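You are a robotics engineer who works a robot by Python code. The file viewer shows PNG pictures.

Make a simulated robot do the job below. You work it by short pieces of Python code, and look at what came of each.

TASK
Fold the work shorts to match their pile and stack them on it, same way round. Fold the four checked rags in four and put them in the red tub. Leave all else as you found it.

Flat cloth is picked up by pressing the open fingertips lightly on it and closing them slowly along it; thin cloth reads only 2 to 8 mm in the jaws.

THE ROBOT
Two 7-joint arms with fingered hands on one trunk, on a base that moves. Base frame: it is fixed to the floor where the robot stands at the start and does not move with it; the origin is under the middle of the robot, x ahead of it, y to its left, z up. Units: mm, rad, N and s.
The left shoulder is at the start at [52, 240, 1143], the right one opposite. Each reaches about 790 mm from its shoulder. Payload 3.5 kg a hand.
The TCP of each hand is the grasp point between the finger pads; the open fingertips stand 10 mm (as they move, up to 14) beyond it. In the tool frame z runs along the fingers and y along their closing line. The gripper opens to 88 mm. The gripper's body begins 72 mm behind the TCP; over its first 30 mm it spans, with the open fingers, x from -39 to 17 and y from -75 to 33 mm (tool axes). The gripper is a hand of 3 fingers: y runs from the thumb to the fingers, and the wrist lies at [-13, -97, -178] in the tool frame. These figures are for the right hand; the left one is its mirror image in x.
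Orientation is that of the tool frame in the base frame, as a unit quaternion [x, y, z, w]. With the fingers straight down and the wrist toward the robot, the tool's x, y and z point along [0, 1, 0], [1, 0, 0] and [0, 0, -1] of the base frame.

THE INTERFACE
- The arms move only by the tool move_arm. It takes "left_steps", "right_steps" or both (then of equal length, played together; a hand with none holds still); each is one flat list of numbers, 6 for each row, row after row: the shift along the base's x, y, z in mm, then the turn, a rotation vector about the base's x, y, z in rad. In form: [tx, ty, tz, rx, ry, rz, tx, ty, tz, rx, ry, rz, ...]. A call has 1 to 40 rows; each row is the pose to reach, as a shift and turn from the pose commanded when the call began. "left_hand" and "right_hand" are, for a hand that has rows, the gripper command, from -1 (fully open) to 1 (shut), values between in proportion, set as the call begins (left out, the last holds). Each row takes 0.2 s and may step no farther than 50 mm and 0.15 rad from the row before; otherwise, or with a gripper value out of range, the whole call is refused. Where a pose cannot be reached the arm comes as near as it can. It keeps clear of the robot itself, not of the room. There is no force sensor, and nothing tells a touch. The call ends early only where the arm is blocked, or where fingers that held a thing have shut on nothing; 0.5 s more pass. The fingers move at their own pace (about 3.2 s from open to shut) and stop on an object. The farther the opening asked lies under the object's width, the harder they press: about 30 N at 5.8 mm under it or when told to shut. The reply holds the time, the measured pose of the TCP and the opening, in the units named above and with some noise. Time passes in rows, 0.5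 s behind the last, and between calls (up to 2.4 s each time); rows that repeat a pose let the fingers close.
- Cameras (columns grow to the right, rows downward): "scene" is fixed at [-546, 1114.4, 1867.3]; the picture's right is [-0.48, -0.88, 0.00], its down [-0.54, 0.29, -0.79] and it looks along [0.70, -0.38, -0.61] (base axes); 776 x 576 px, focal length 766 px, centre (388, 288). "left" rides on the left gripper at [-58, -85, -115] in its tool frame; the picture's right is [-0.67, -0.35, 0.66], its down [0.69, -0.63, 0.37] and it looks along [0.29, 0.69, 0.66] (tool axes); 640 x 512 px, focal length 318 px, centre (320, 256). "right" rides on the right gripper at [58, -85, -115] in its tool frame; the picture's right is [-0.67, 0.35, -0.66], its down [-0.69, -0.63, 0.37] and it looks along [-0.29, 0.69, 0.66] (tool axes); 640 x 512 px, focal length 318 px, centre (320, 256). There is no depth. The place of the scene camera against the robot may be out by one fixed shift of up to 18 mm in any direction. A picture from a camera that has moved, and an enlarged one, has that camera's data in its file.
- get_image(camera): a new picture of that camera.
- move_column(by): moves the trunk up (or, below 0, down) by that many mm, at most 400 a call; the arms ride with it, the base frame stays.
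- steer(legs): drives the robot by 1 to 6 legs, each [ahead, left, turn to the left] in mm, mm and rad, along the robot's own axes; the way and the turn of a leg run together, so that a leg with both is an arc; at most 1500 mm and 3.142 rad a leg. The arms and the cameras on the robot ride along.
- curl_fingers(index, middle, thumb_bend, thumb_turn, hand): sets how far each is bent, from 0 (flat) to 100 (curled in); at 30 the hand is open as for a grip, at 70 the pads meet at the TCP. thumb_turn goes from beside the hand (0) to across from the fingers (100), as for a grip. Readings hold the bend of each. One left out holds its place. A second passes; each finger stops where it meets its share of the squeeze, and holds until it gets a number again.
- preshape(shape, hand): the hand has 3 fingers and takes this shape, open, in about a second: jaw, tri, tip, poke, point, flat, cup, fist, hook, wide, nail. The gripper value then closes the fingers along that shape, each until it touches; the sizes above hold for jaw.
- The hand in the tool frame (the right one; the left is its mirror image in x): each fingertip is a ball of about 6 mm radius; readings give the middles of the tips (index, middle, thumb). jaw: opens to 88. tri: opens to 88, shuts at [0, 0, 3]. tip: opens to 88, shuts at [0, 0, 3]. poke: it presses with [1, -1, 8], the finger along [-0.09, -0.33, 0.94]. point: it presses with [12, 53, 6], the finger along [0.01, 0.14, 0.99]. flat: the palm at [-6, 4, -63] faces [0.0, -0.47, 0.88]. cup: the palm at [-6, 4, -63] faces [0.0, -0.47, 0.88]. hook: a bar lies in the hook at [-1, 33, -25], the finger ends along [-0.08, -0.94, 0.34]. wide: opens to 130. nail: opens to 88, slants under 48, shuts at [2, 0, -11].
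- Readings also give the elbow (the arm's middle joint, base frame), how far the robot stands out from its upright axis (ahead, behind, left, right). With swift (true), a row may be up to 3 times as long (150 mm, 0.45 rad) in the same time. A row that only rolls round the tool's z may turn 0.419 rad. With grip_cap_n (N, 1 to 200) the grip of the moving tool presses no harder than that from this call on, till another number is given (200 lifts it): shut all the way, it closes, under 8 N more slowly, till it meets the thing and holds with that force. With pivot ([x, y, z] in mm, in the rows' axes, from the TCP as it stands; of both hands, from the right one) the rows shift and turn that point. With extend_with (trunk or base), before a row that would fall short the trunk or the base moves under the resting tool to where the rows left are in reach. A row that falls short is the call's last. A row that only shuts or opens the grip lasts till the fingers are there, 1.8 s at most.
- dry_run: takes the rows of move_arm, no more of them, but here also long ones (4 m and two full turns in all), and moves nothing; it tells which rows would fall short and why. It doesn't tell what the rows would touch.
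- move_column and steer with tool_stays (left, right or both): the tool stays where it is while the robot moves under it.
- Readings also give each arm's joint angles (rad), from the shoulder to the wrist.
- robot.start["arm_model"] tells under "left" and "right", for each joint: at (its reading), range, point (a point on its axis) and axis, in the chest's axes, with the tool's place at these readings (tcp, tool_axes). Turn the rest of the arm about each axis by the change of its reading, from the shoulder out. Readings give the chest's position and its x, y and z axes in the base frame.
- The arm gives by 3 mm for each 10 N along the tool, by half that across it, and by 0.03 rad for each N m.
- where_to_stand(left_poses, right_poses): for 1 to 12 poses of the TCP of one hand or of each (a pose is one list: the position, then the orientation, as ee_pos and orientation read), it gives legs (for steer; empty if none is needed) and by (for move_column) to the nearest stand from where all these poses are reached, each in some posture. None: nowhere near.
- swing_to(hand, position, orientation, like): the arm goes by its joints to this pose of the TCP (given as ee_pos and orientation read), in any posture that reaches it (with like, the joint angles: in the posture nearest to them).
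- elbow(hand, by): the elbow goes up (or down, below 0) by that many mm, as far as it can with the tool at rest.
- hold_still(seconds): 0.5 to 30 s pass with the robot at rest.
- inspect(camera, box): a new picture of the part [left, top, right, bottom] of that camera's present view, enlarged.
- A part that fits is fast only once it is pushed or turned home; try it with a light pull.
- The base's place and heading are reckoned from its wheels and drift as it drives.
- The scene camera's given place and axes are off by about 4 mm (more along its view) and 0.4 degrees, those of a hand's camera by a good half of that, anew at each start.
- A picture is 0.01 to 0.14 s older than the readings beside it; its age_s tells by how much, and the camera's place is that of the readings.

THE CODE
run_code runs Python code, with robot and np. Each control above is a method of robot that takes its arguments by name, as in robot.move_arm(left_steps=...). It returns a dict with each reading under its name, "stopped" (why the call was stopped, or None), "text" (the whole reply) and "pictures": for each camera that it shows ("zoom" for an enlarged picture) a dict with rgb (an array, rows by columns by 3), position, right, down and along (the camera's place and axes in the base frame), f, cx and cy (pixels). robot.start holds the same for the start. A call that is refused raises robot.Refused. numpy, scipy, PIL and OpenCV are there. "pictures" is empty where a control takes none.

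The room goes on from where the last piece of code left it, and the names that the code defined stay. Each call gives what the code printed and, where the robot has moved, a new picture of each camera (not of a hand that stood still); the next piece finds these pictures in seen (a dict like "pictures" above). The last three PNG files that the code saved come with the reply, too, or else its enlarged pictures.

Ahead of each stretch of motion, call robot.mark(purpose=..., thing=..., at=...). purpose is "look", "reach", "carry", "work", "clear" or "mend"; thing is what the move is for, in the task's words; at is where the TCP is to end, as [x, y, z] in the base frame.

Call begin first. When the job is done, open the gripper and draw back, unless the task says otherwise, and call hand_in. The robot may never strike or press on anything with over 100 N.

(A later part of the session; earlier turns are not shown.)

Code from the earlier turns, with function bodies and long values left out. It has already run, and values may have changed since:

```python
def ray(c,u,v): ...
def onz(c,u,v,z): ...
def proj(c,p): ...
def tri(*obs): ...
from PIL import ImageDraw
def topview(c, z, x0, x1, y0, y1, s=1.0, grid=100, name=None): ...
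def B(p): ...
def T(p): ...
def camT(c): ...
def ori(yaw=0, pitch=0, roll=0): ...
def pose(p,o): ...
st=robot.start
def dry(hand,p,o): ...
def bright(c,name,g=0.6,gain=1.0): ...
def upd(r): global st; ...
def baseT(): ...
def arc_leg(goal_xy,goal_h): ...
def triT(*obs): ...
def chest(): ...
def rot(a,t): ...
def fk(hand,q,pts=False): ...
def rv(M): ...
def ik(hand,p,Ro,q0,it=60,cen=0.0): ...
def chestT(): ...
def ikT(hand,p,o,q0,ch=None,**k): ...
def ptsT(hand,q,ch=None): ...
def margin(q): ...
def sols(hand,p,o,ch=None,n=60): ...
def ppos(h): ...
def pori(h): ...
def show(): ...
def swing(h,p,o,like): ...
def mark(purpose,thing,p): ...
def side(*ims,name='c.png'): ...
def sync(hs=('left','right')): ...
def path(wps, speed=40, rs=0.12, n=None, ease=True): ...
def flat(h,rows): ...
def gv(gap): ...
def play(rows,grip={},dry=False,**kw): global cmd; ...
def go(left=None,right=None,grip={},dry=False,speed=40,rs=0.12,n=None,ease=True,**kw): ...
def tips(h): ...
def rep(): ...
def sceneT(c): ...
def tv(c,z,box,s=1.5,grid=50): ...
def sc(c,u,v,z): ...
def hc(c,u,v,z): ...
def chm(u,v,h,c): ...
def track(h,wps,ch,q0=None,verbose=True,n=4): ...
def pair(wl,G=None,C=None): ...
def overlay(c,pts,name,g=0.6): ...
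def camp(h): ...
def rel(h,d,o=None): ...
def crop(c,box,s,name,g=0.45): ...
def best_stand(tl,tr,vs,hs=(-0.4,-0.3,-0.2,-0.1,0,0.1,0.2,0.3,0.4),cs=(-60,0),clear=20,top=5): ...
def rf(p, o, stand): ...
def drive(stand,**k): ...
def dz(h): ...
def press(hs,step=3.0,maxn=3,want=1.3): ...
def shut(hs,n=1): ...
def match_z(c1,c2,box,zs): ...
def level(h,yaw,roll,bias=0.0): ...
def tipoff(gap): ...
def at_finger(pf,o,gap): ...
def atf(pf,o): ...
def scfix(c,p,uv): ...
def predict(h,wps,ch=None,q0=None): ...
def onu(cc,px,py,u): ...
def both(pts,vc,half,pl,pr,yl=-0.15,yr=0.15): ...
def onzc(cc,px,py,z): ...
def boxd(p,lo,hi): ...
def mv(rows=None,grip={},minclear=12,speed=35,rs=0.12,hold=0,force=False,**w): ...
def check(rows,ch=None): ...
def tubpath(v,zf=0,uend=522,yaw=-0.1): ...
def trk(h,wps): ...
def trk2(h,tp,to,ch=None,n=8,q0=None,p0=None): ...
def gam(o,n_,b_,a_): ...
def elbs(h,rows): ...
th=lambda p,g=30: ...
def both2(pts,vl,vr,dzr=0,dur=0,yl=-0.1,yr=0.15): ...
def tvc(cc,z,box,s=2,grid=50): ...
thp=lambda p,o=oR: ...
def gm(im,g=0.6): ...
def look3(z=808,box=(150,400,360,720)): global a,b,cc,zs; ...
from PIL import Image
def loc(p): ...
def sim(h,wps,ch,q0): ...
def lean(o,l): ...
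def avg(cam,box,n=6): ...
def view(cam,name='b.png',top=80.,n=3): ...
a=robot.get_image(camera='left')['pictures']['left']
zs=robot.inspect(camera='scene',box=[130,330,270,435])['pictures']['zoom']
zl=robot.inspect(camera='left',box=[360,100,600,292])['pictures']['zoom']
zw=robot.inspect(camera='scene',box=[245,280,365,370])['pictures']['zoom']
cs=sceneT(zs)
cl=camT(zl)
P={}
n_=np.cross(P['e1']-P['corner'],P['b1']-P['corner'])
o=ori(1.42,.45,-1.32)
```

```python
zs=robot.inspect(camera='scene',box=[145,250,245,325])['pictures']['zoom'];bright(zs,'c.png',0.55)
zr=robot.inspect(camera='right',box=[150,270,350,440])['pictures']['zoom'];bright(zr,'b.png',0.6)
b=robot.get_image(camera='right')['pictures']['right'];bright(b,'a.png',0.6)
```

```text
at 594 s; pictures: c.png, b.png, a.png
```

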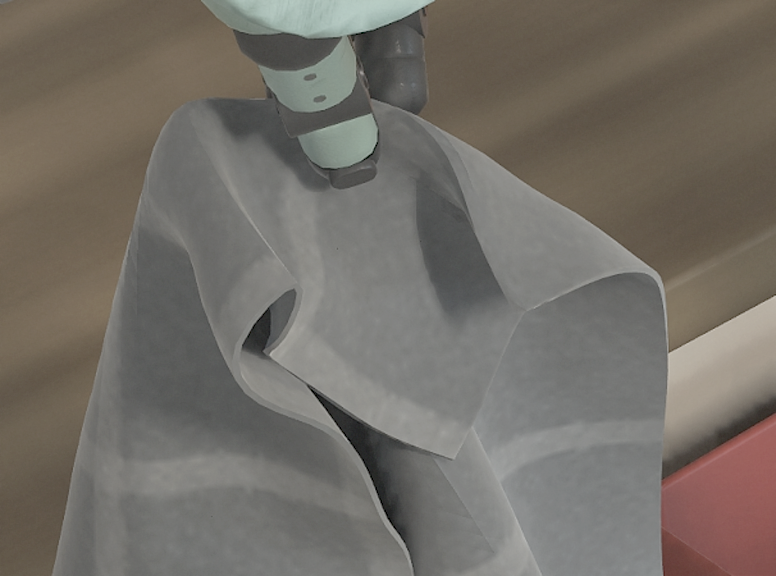

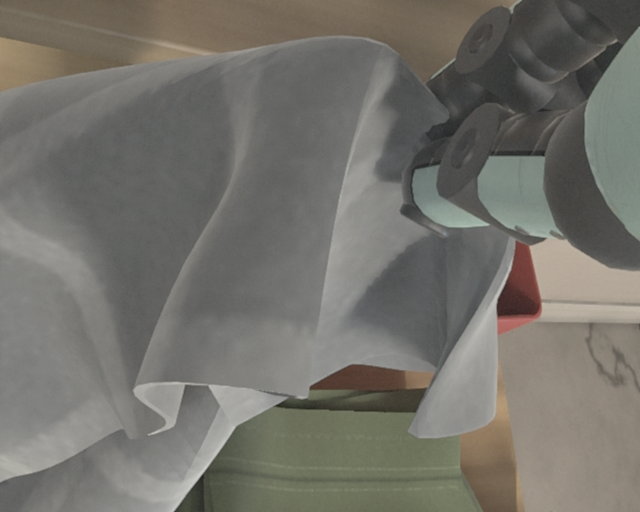

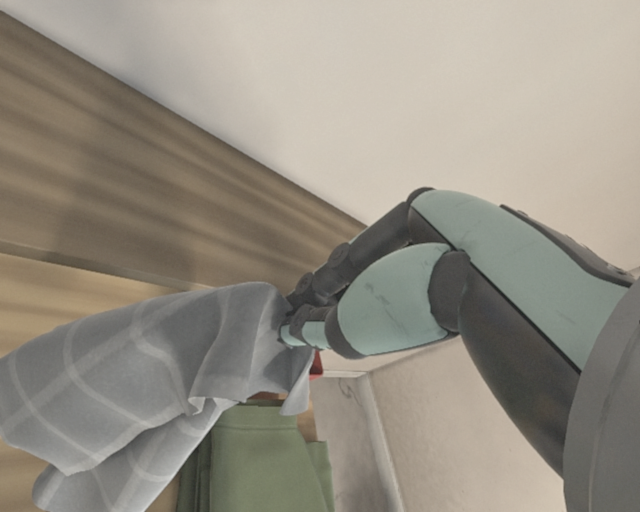

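```python
Wr=[([205,425,1215],ori(0.2,.15)),([170,420,1150],ori(0.8,.1)),([205,482,1085],ori(1.0,.1)),([255,565,1010],ori(1.0,.1)),([298,635,925],ori(1.0,.1)),([315,662,865],ori(1.0,.1))]
Wl=[([185,740,1160],ori(-.15,.25,-.3))]+[([190,800,1180],ori(-.2,.2,-.1))]*5
rows=path(dict(right=Wr,left=Wl),34)
print(len(rows['right']),check(rows))
r=robot.dry_run(**{h+'_steps':flat(h,rows[h][:40]) for h in rows});print(r['text'][:300])
print(elbs('right',rows['right'])[::3])
```

```text
25 ([(70, 'right', 'wrist', 'shelf', 22), (177, 'left', 'knuckle', 'shelf', 2)], {'right': (array([ 1.28,  0.03, -0.7 ,  0.82,  1.22, -1.08,  0.06]), array([  52.,  365., 1029.])), 'left': (array([ 1.37,  1.73, -0.7 ,  2.09,  1.97, -1.3 ,  1.07]), array([-133., 1039., 1243.]))})
every row is in reach
left fingertips at the last pose, as now bent (base frame): [[139.0, 1207.0, 1184.0], [138.0, 1221.0, 1182.0], [93.0, 1208.0, 1174.0]]
right fingertips at the last pose, as now bent (base frame): [[268.0, 1116.0, 863.0], [283.0, 1113.0, 862.0], [272.0, 1106.0, 861.0]]
[[  32.  275. 1349.]
 [  38.  193. 1308.]
 [  37.  141. 1252.]
 [  32.  113. 1199.]
 [  31.  109. 1140.]
 [  60.  178. 1080.]
 [  68.  246. 1048.]
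 [  63.  312. 1031.]
 [  52.  365. 1029.]]
at 594 s; pictures: scene
```

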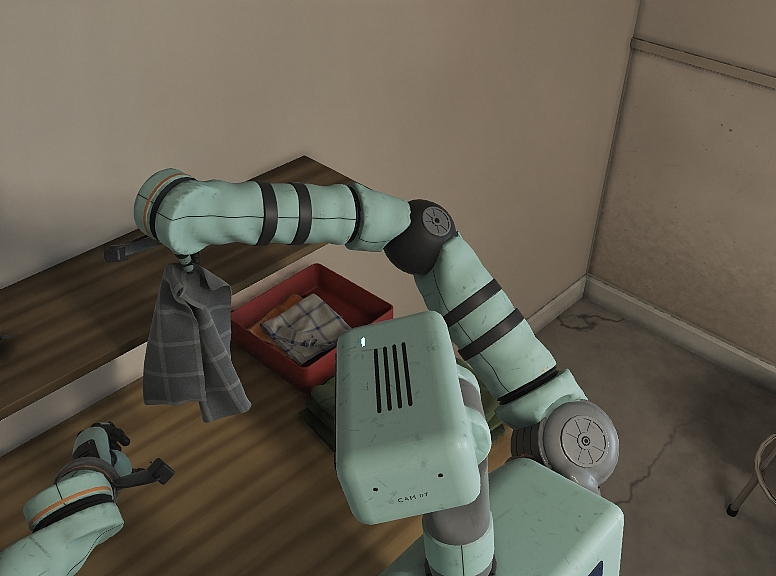

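```python
mark('mend','grey checked rag',[315,662,865])
ok=mv(rows)
rep()
zs=robot.inspect(camera='scene',box=[60,370,340,576])['pictures']['zoom'];bright(zs,'c.png',0.6)
cs=sceneT(zs);cs['position']=cs['position']+[0,-10,6]
gm(tvc(cs,804,(80,420,360,720),2.5),0.8).save('a.png')
```

```text
left cmd z 1180.0 dev [-0.7  0.4  1.8] gap 35.1 [55.0, 55.0, 54.0, 100.0] tips z [1183.  1182.9 1173.6] rot [-5. -0.  3.]
right cmd z 865.0 dev [-2.2  0.1  0.5] gap 0.0 [71.0, 71.0, 70.0, 100.0] tips z [862.5 861.6 860.4] rot [-1.  1.  2.]
at 600 s; pictures: scene, right, left, c.png, a.png
```

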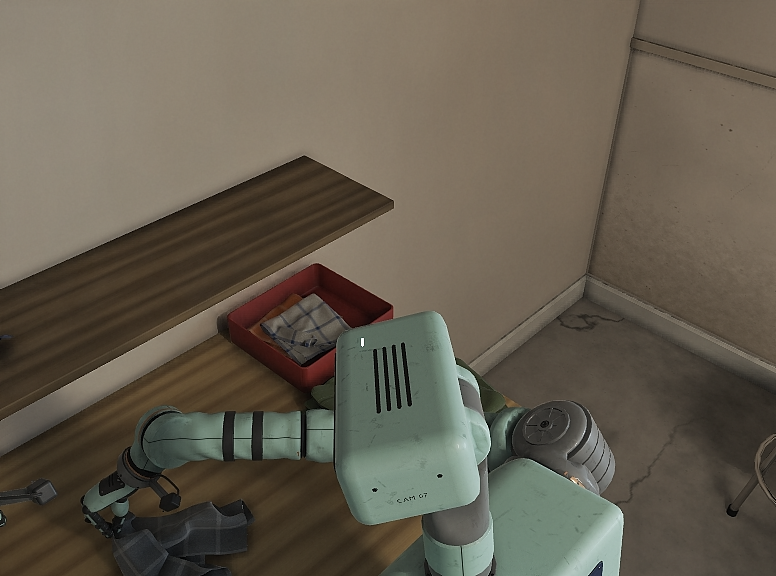

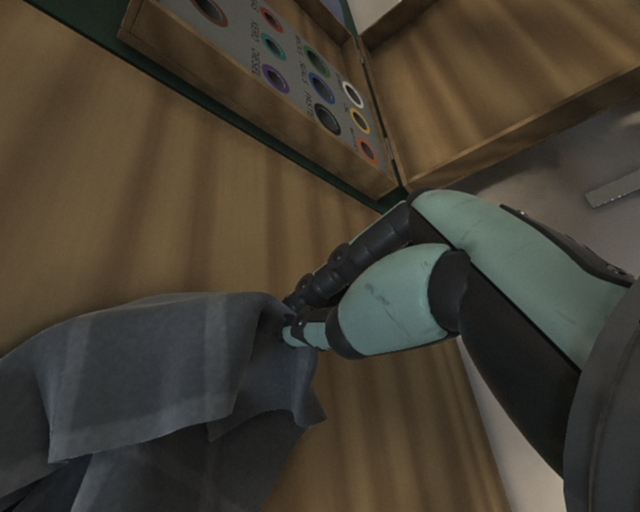

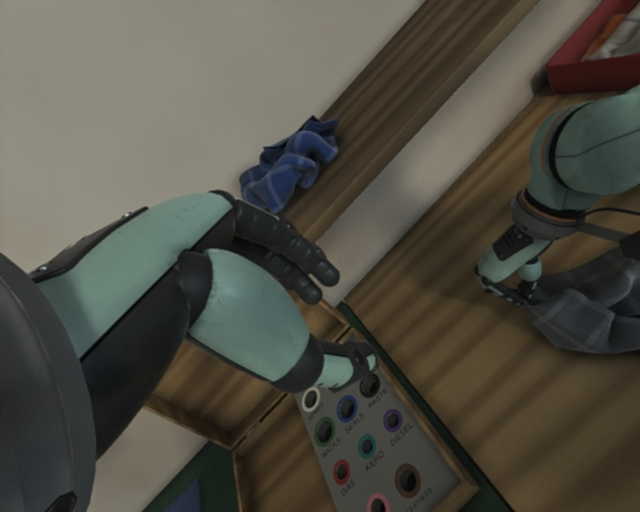

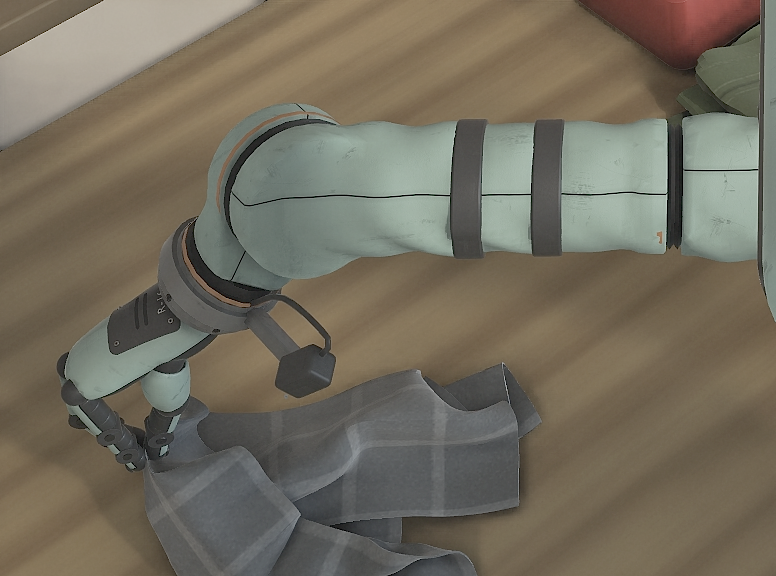

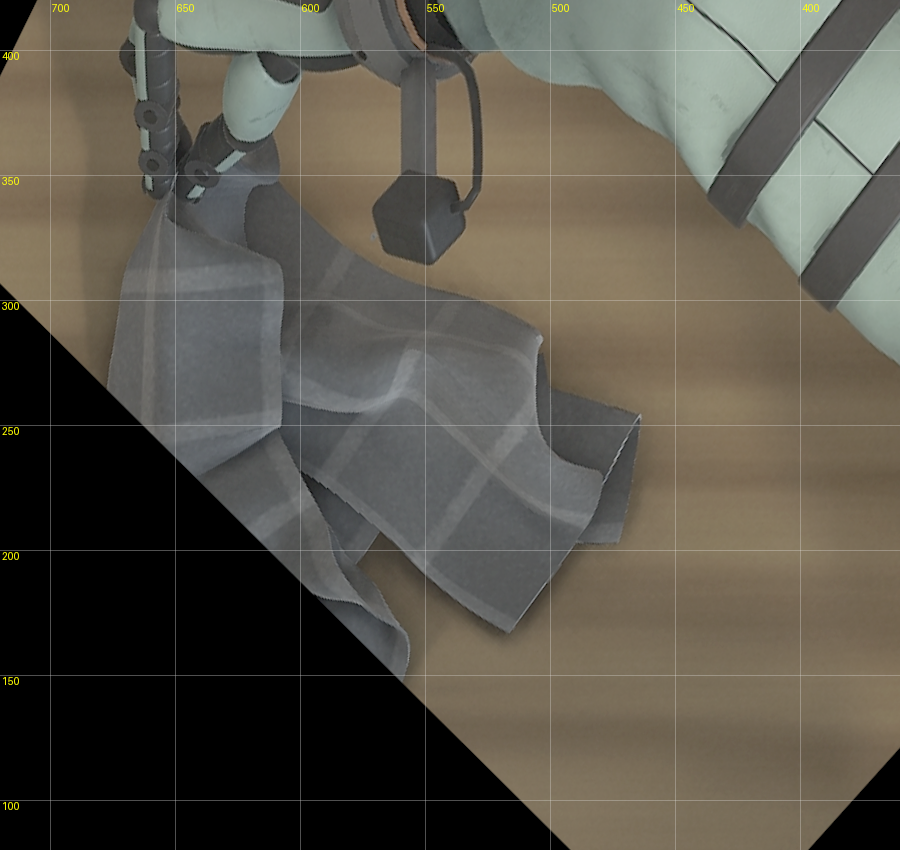

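```python
zs=robot.inspect(camera='scene',box=[165,485,285,576])['pictures']['zoom'];bright(zs,'c.png',0.5)
zl=robot.inspect(camera='left',box=[490,230,640,370])['pictures']['zoom'];bright(zl,'a.png',0.5)
zb=robot.inspect(camera='left',box=[230,105,350,225])['pictures']['zoom'];bright(zb,'b.png',0.6)
```

```text
at 600 s; pictures: c.png, a.png, b.png
```

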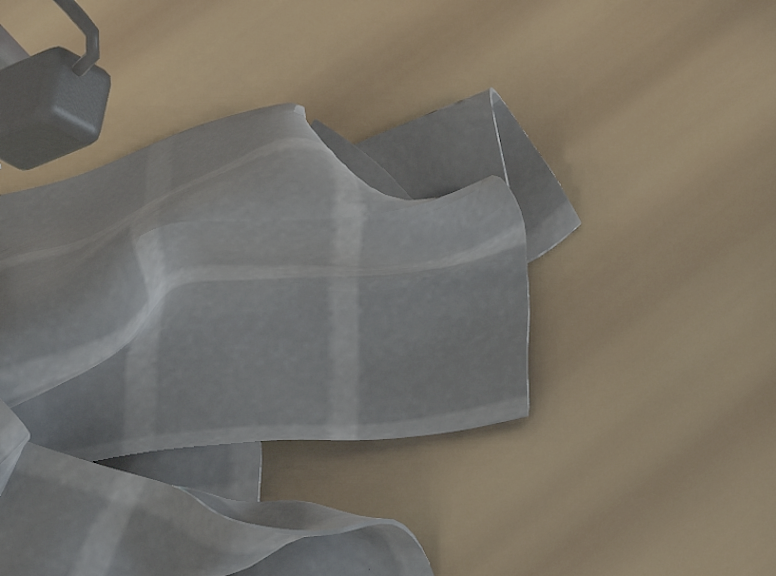

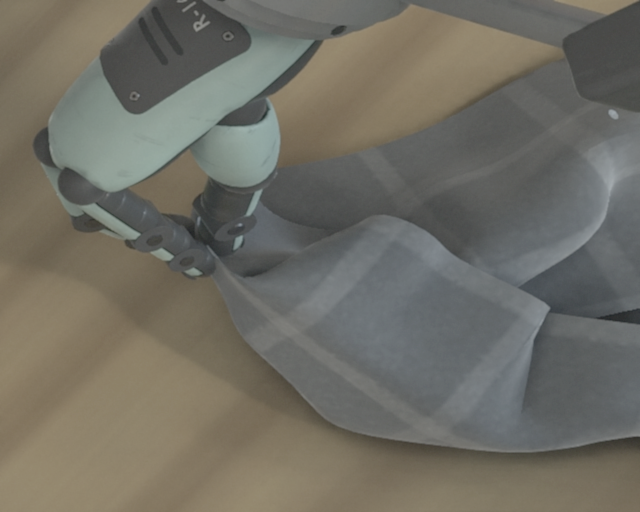

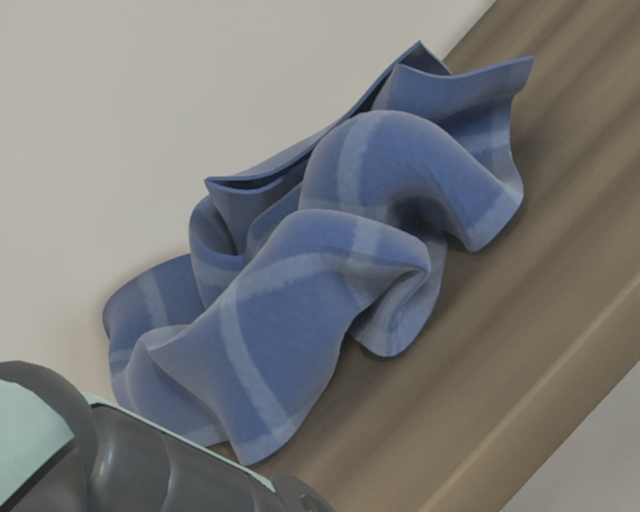

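```python
mark('reach','grey checked rag, corner',[165,515,880])
ok=mv(right=[([305,650,915],ori(0.95,.12)),([225,570,925],ori(0.5,.25)),([165,515,885],ori(0.15,.4))],grip={'right':gv(32)},hold=4,speed=34)
rep()
zs=robot.inspect(camera='scene',box=[165,485,285,576])['pictures']['zoom'];bright(zs,'c.png',0.5)
b=robot.get_image(camera='right')['pictures']['right'];bright(b,'b.png',0.55)
```

```text
[(20, 'right', 'elbow', 'pile', 11)] every row is in reach
right  {'right': (array([ 0.65,  0.36, -0.92,  2.15,  0.34, -1.88,  1.6 ]), array([-56., 222., 900.]))}
dev right [-2.7  0.   1.5]
left cmd z 1180.0 dev [-0.4  0.7  1.5] gap 35.1 [55.0, 55.0, 54.0, 100.0] tips z [1182.7 1182.6 1173.4] rot [-4.  2.  2.]
right cmd z 885.0 dev [-2.7  0.   1.5] gap 32.4 [55.0, 56.0, 55.0, 100.0] tips z [892.7 892.6 875. ] rot [-1. -4.  3.]
at 604 s; pictures: scene, right, c.png, b.png
```

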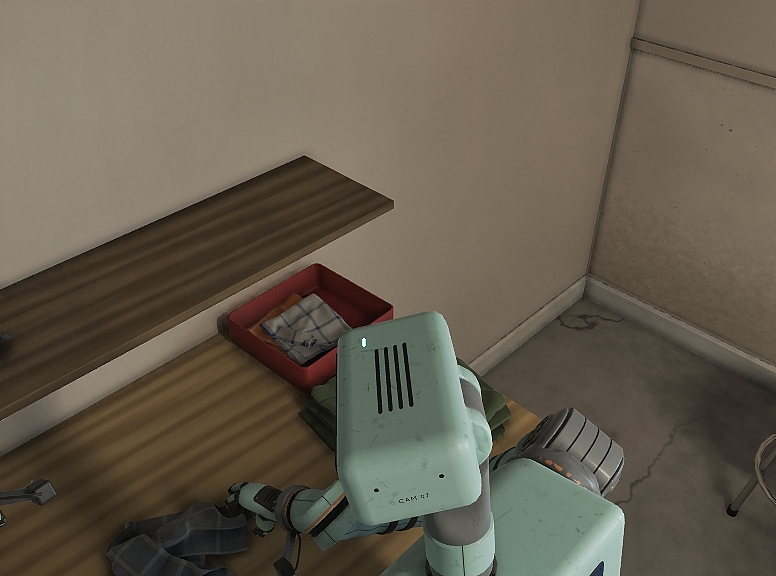

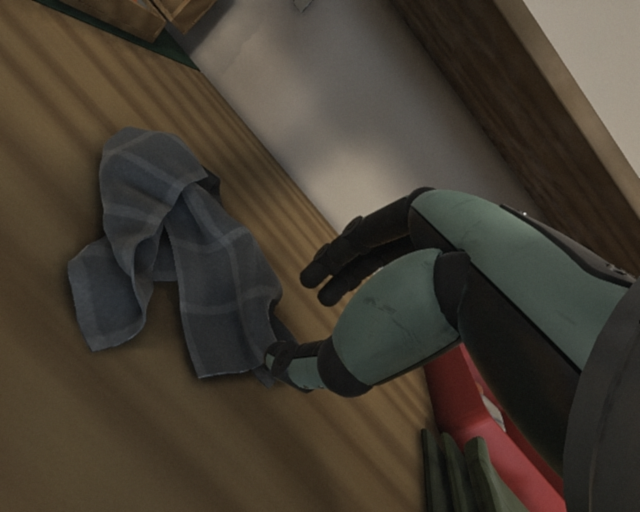

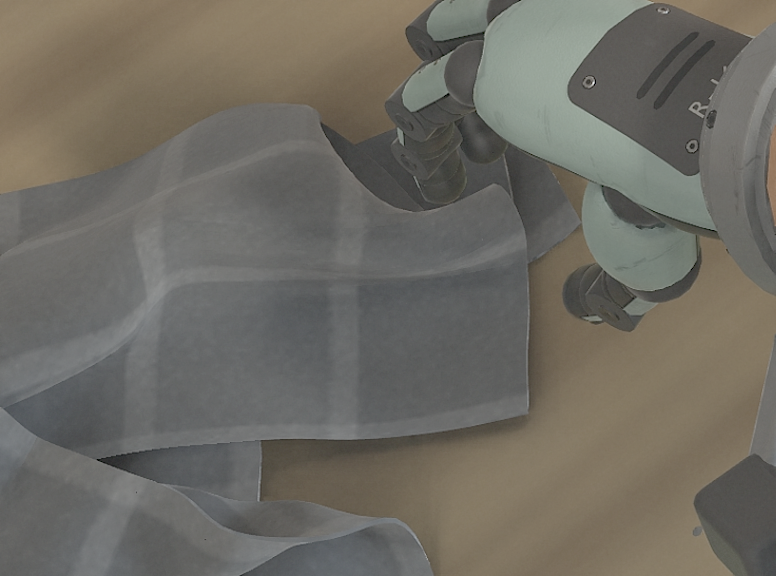

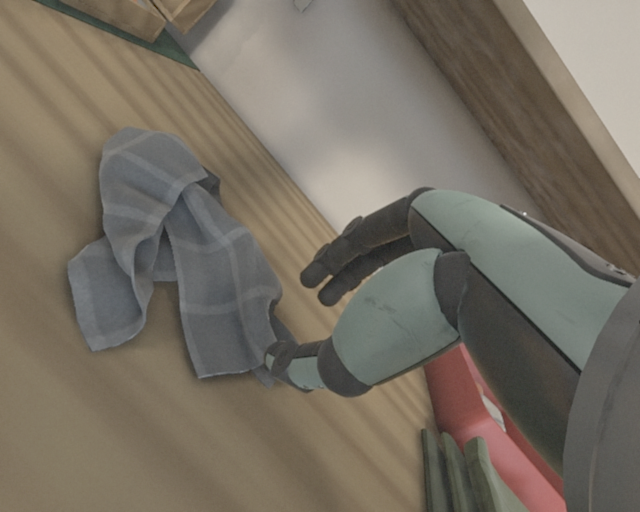

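```python
print(T(st['right_elbow']).round(),st['right_joint angles'])
zr=robot.inspect(camera='right',box=[165,290,295,400])['pictures']['zoom'];bright(zr,'b.png',0.5)
cs,e=scfix(zs,tips('right')[2],(590,292));print(e)
cb=camT(b);print(cb['position'])
cs0=sceneT(zs);cs0['position']=cs0['position']+[0,-10,6]
for c_ in (cs,cs0):
    print(tri((c_,528,414),(cb,198,378)),tri((c_,345,275),(cb,240,304)),tri((c_,343,436),(cb,182,313)))
```

```text
[-69. 228. 892.] [0.609, 0.335, -0.887, 2.175, 0.318, -1.873, 1.541]
[ 3.76 -7.28  4.92]
[ 31.15 554.33 958.4 ]
(array([171.3, 519.5, 800.6]), [1.4, 1.4]) (array([227.4, 532.5, 816.4]), [0.4, 0.4]) (array([200., 555., 799.]), [0.9, 0.9])
(array([158.2, 522.1, 816.1]), [2.1, 2.1]) (array([219.7, 532.5, 822.6]), [1.5, 1.5]) (array([191.1, 554.7, 807.8]), [1.2, 1.2])
at 604 s; pictures: b.png
```

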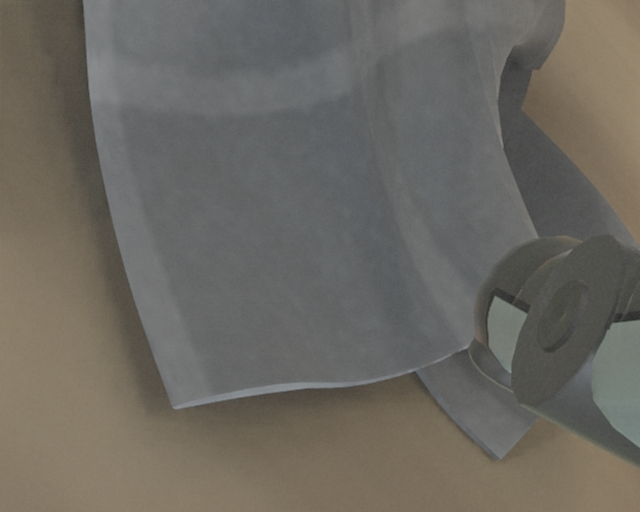

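```python
r=upd(robot.elbow(hand='right',by=170));print(r['stopped'],T(st['right_elbow']).round(),st['right_joint angles'])
oG=ori(0.08,0.03)
rows=path(dict(right=[([191,521,838],oG),([193,522,808],oG)]),20);print(elbs('right',rows['right']))
ok=mv(right=[([191,521,838],oG)],grip={'right':gv(29)},speed=20)
b2=robot.get_image(camera='right')['pictures']['right'];bright(b2,'b.png',0.55)
zr2=robot.inspect(camera='right',box=[150,250,350,410])['pictures']['zoom'];bright(zr2,'a.png',0.5)
rep();print(T(st['right_elbow']).round())
```

```text
None [  59.  198. 1060.] [1.286, 0.628, -1.501, 2.192, 0.74, -1.993, 2.393]
[[  63.  202. 1063.]
 [  66.  207. 1070.]
 [  69.  214. 1072.]
 [  70.  220. 1071.]
 [  67.  223. 1060.]
 [  66.  224. 1055.]]
dev right [-2.6  0.5  1.4]
left cmd z 1180.0 dev [-0.4  0.6  1.6] gap 35.1 [55.0, 55.0, 54.0, 100.0] tips z [1182.8 1182.7 1173.4] rot [-5. -0.  3.]
right cmd z 838.0 dev [-2.6  0.5  1.4] gap 28.8 [57.0, 57.0, 57.0, 100.0] tips z [836.8 835.8 836.5] rot [5. 2. 7.]
[  69.  216. 1071.]
at 606 s; pictures: scene, right, b.png, a.png
```

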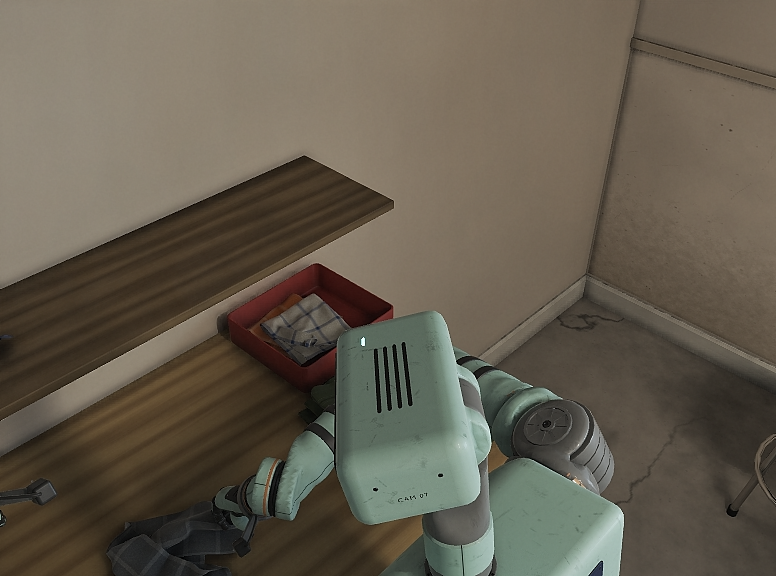

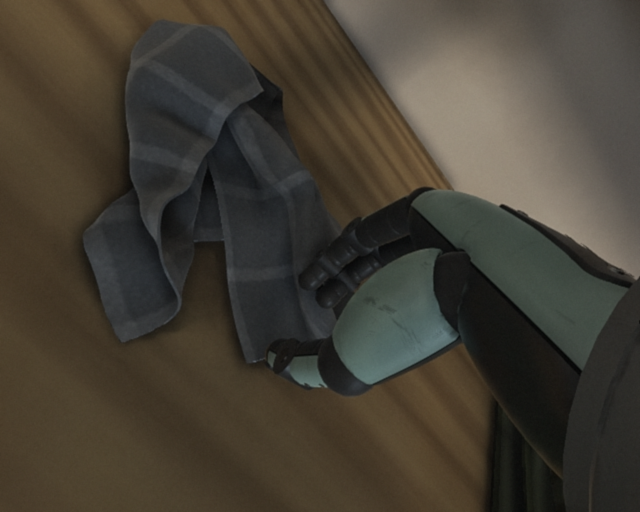

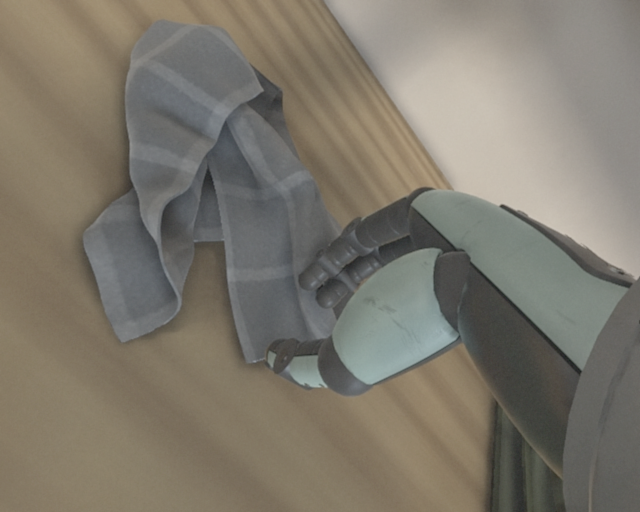

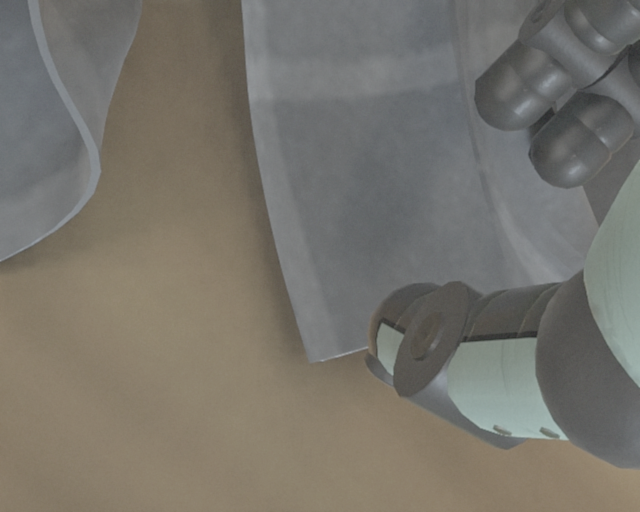

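```python
c1=camT(zr);c2=camT(zr2)
print(tri((c1,174,408),(c2,310,362)),tri((c1,93,112),(c2,252,100)),tri((c1,365,80),(c2,465,68)))
print(tips('right').round(1))
```

```text
(array([169.1, 520.8, 802.8]), [0.3, 0.3]) (array([198.6, 555.4, 798.4]), [0.0, 0.0]) (array([228.1, 531.6, 813.2]), [0.6, 0.6])
[[209.3 528.5 836.8]
 [209.8 514.3 835.8]
 [167.7 520.1 836.5]]
at 606 s; pictures: none, as the robot has not moved
```

```python
gm(tv(b2,803,(110,330,450,690),3.5),0.7).save('a.png')
zr3=robot.inspect(camera='right',box=[60,170,280,380])['pictures']['zoom'];bright(zr3,'b.png',0.45)
print(tri((cb,93,351),(camT(b2),122,343)))
```

```text
(array([139.6, 569.4, 801.3]), [0.0, 0.0])
at 606 s; pictures: a.png, b.png
```

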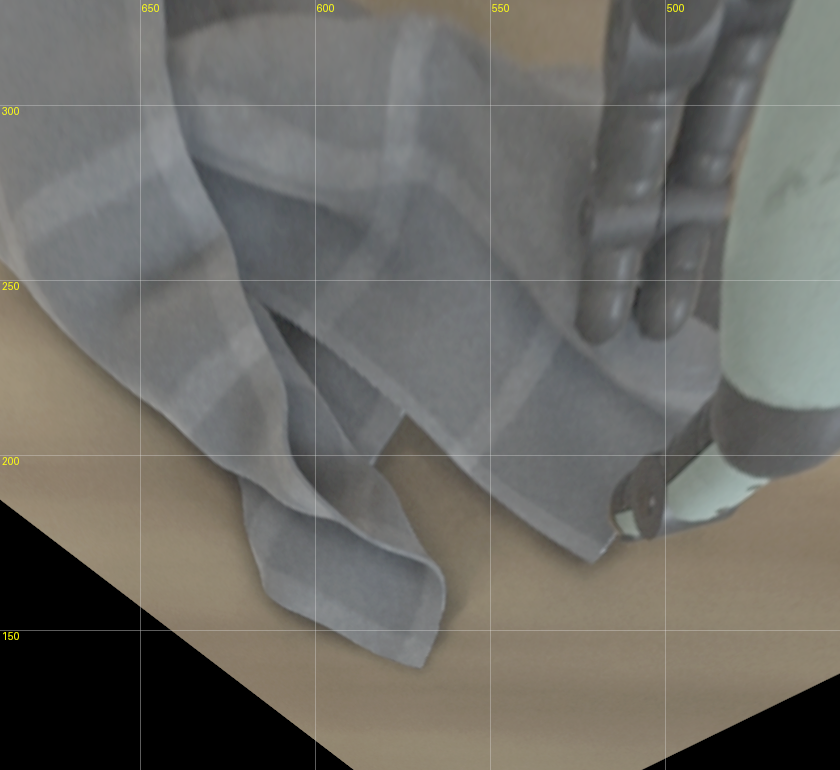

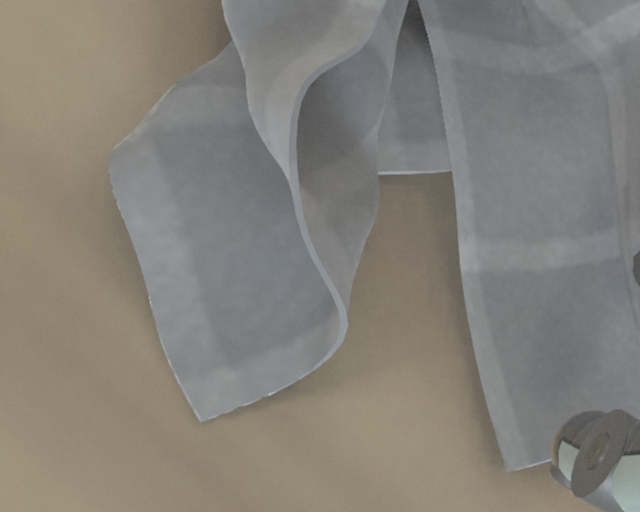

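```python
G=np.array([199,522,806.5]);oG=ori(0.1,0.02)
mark('reach','grey checked rag, corner',G)
ok=mv(right=[(G,oG)],speed=14)
rep();print(tips('right').round(1))
zr2=robot.inspect(camera='right',box=[180,240,380,400])['pictures']['zoom'];bright(zr2,'a.png',0.5)
shut(['right'],n=1)
print(np.array(st['right_fingertips']))
zr2=robot.inspect(camera='right',box=[180,240,380,400])['pictures']['zoom'];bright(zr2,'b.png',0.5)
```

```text
dev right [-2.  -0.1  5. ]
left cmd z 1180.0 dev [-1.6  0.5  2.1] gap 35.1 [55.0, 55.0, 54.0, 100.0] tips z [1183.3 1183.2 1173.9] rot [-5. -0.  3.]
right cmd z 806.5 dev [-2.  -0.1  5. ] gap 29.1 [58.0, 59.0, 57.0, 100.0] tips z [809.1 809.3 808.6] rot [ -3. -10.   1.]
[[215.1 529.1 809.1]
 [217.3 514.5 809.3]
 [176.4 520.1 808.6]]
dev right [-1.7 -0.5  3.9]
[[ 5.2 -2.5  2. ]
 [-5.9  3.9  2.4]
 [ 0.   5.1  0.2]]
at 611 s; pictures: scene, right, a.png, b.png
```

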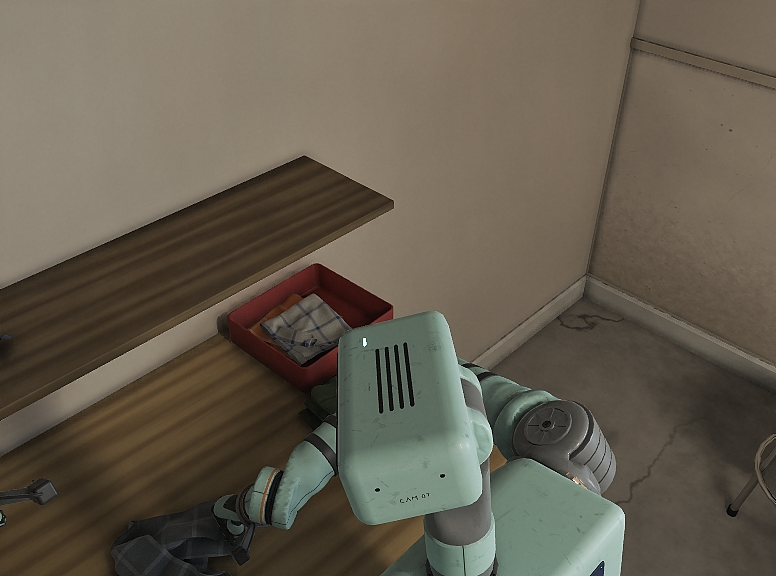

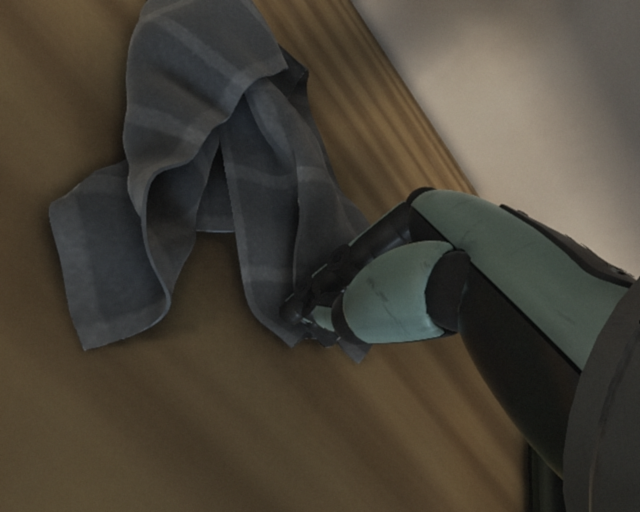

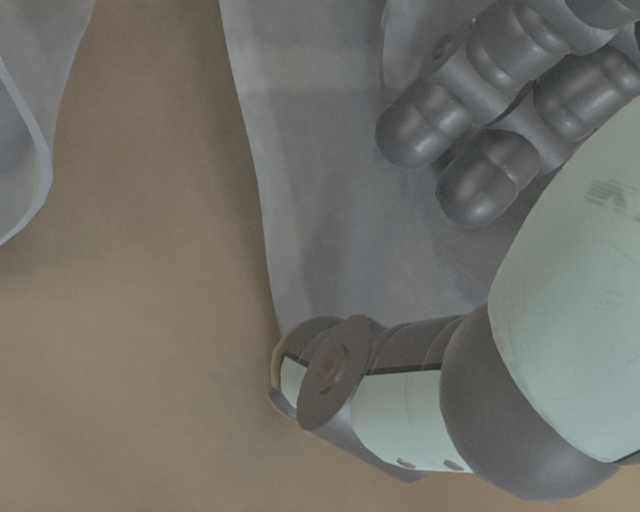

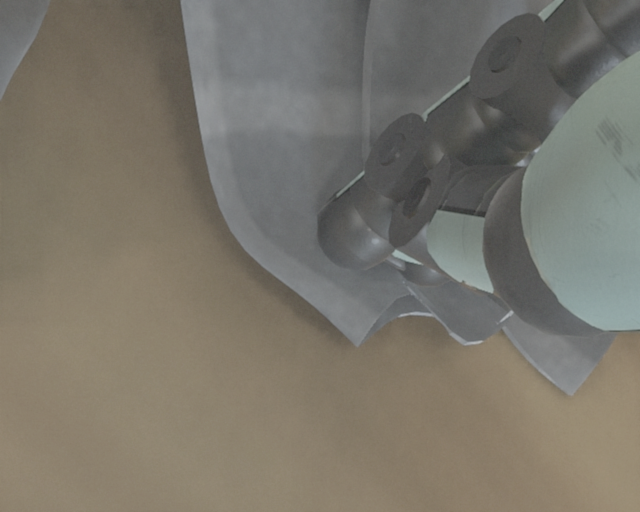

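```python
mark('mend','grey checked rag, corner',[170,522,832])
ok=mv(right=[([168,520,807.5],oG)],speed=12)
ok=mv(right=[([170,520,834],oG)],grip={'right':gv(34)},speed=6)
rep();print(tips('right').round(1))
b2=robot.get_image(camera='right')['pictures']['right']
gm(tv(b2,803,(110,330,450,690),3.5),0.7).save('a.png')
zr2=robot.inspect(camera='right',box=[150,230,380,420])['pictures']['zoom'];bright(zr2,'b.png',0.5)
```

```text
dev right [-1.1 -0.1  3. ]
left cmd z 1180.0 dev [-0.6  0.6  1.8] gap 35.1 [55.0, 55.0, 54.0, 100.0] tips z [1183.  1182.9 1173.6] rot [-5. -0.  3.]
right cmd z 834.0 dev [-2.5 -0.3  1.5] gap 32.4 [54.0, 55.0, 57.0, 100.0] tips z [832.1 832.9 831.8] rot [3. 1. 1.]
[[190.1 527.  832.1]
 [191.5 513.  832.9]
 [144.1 517.5 831.8]]
at 614 s; pictures: scene, right, a.png, b.png
```

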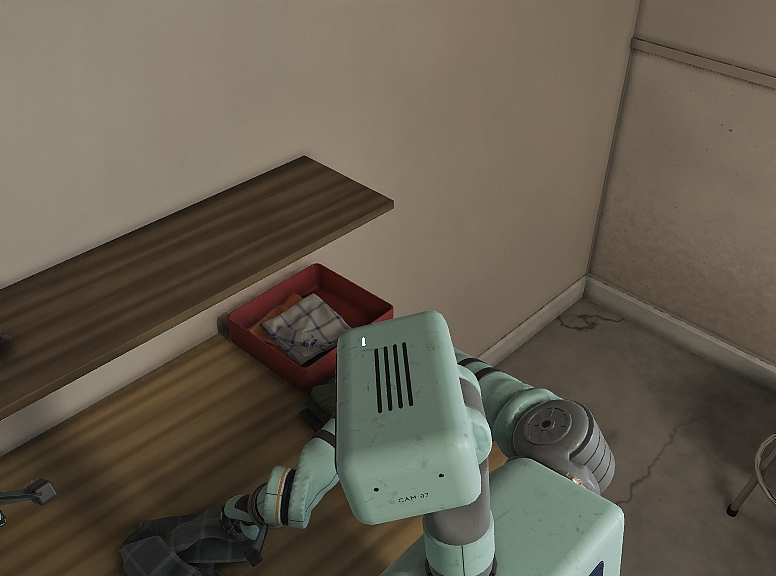

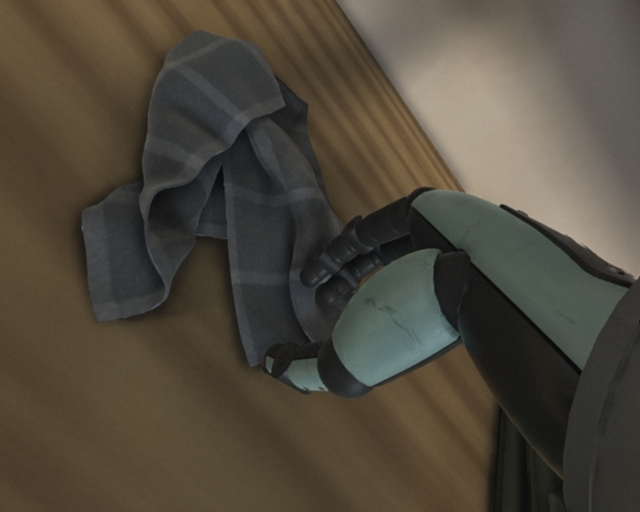

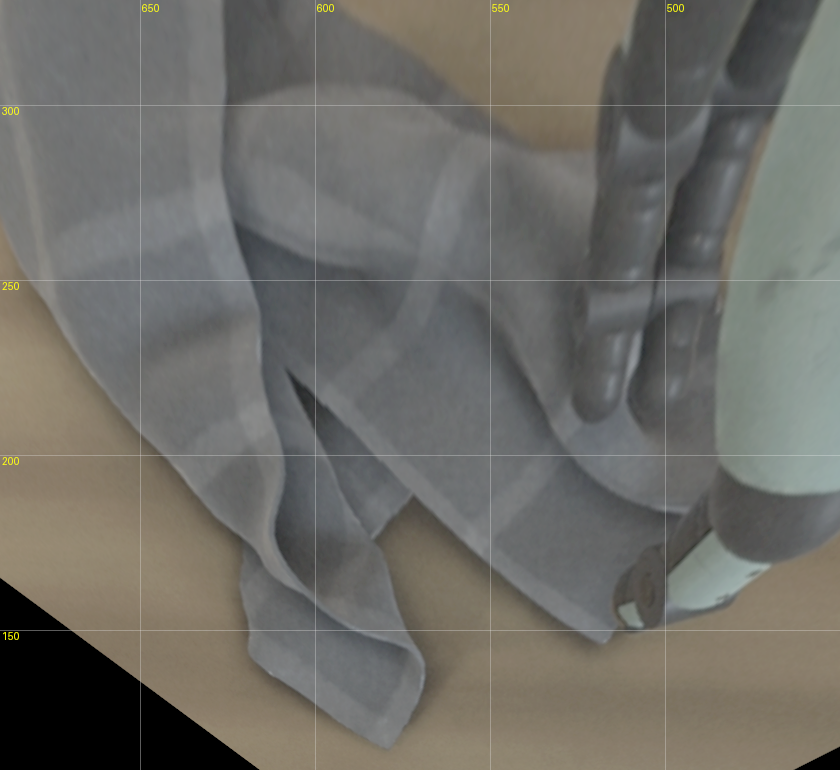

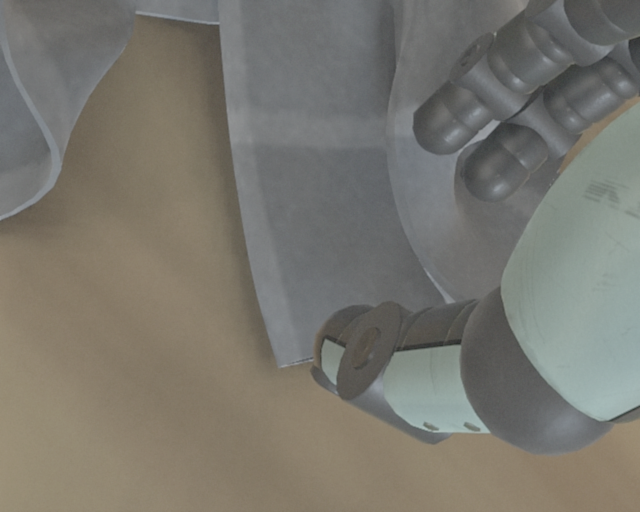

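```python
zr2=robot.inspect(camera='right',box=[135,20,335,180])['pictures']['zoom'];bright(zr2,'b.png',0.5)
zs=robot.inspect(camera='scene',box=[110,490,230,576])['pictures']['zoom'];bright(zs,'c.png',0.5)
zl=robot.inspect(camera='left',box=[520,250,640,370])['pictures']['zoom'];bright(zl,'a.png',0.5)
```

```text
at 614 s; pictures: b.png, c.png, a.png
```

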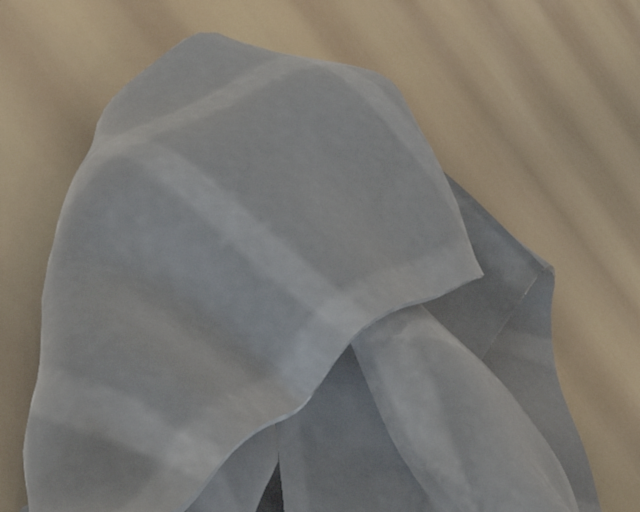

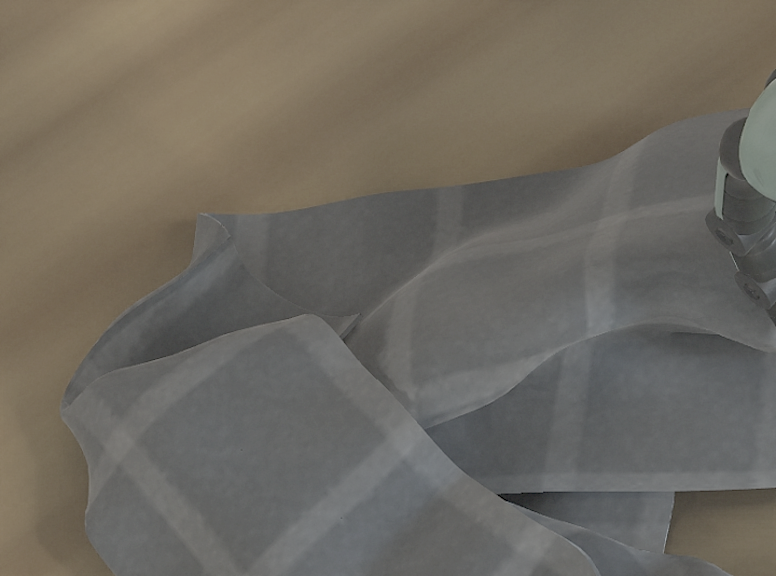

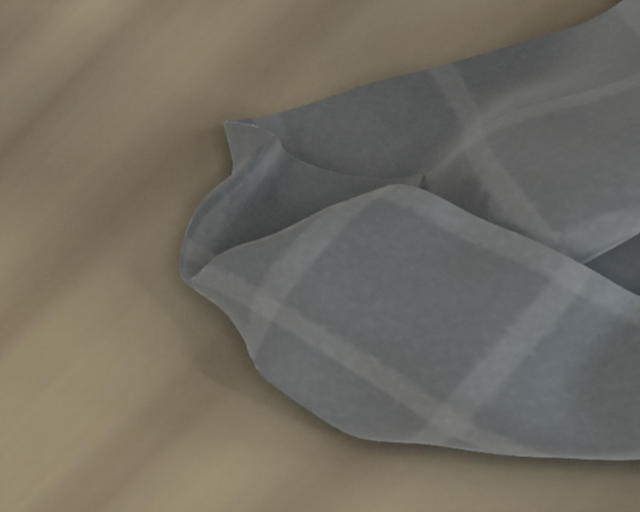

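```python
zA=robot.inspect(camera='right',box=[65,160,235,330])['pictures']['zoom'];bright(zA,'a.png',0.45)
rows=path(dict(right=[([160,545,868],ori(-0.3,.08)),([140,578,872],ori(-0.75,.15))]),24);print(elbs('right',rows['right']))
mark('reach','grey checked rag, corner',[140,578,815])
ok=mv(rows)
rep();print(T(st['right_elbow']).round(),st['right_joint angles'])
b3=robot.get_image(camera='right')['pictures']['right'];bright(b3,'c.png',0.5)
```

```text
[[  68.  223. 1064.]
 [  72.  239. 1066.]
 [  76.  257. 1069.]
 [  78.  277. 1072.]
 [  80.  298. 1077.]
 [  87.  333. 1133.]
 [  63.  406. 1226.]
 [   5.  479. 1268.]
 [ -13.  498. 1270.]]
[(80, 'right', 'knuckle', 'table', 0)] right hand would fall short: row 7, 8, 9 (row 7: the arm would meet the robot's body; short by 3.0 mm and 0.035 rad; another posture of the arm reaches the last pose; with extend_with the robot looks for a place from which the rows are in reach)
right  {'right': (array([ 2.4 , -0.18, -2.25,  1.53,  2.23, -1.31,  3.  ]), array([ -13.,  498., 1270.]))}
NOT MOVED
left cmd z 1180.0 dev [-0.6  0.6  1.8] gap 35.1 [55.0, 55.0, 54.0, 100.0] tips z [1183.  1182.9 1173.6] rot [-5. -0.  3.]
right cmd z 834.0 dev [-2.5 -0.3  1.5] gap 32.4 [54.0, 55.0, 57.0, 100.0] tips z [832.1 832.9 831.8] rot [3. 1. 1.]
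[  66.  212. 1065.] [1.314, 0.588, -1.442, 1.962, 1.063, -1.742, 2.192]
at 614 s; pictures: scene, a.png, c.png
```

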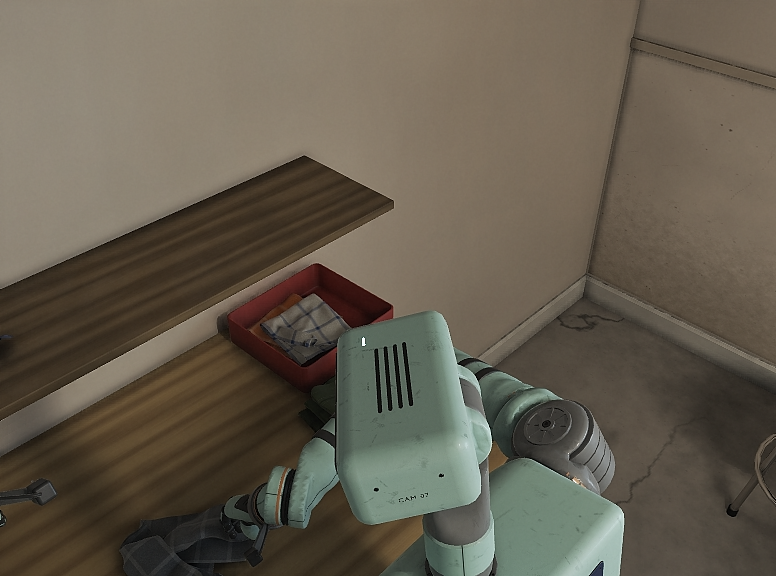

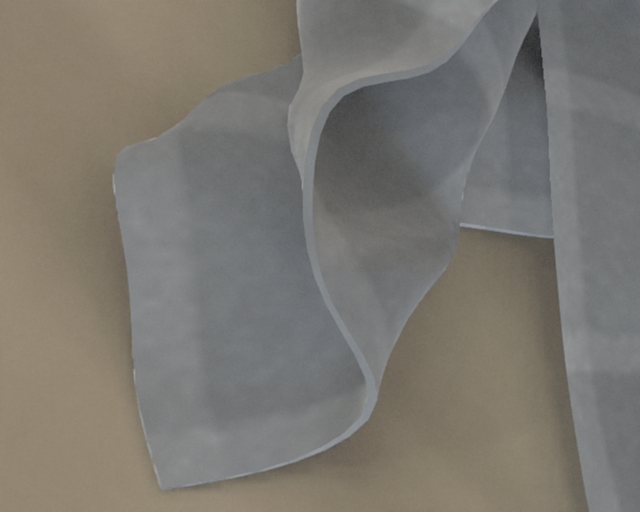

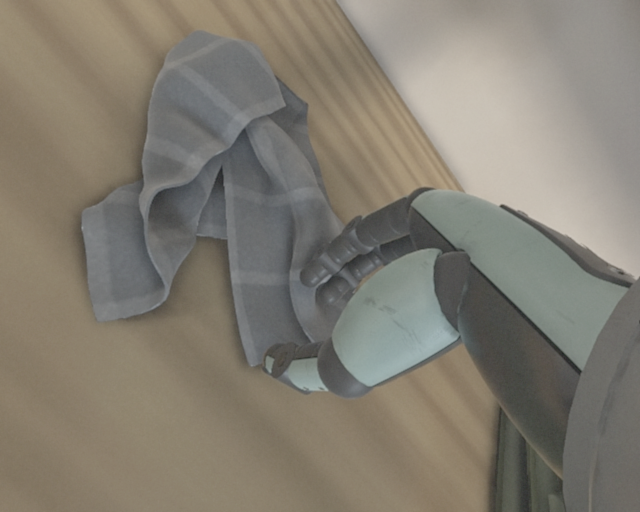

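```python
Image.fromarray((255*(cb['rgb'][220:370,55:205]/255.)**0.45).astype('u1')).resize((750,750),Image.BICUBIC).save('a.png')
c3=camT(zr3)
pts=[(201,420),(270,397),(325,362),(346,325),(335,290),(312,250),(296,200),(293,140),(305,85),(345,55)]
I=Image.open('a.png');d=ImageDraw.Draw(I)
def proj(c,p):
    D=np.array(p)-c['position'];a=D@c['along'];return c['cx']+c['f']*(D@c['right'])/a,c['cy']+c['f']*(D@c['down'])/a
for i,p in enumerate(pts):
    for z in (802,810,820,830,840,850):
        x,y=proj(cb,onz(c3,*p,z));x=(x-55)*5;y=(y-220)*5
        d.ellipse([x-2,y-2,x+2,y+2],fill=[(255,0,0),(255,255,0),(0,255,0),(0,255,255),(0,0,255),(255,0,255)][(802,810,820,830,840,850).index(z)])
        if z==802:d.text((x+4,y-4),str(i),fill=(255,255,255))
I.save('a.png')
```

```text
at 614 s; pictures: a.png
```

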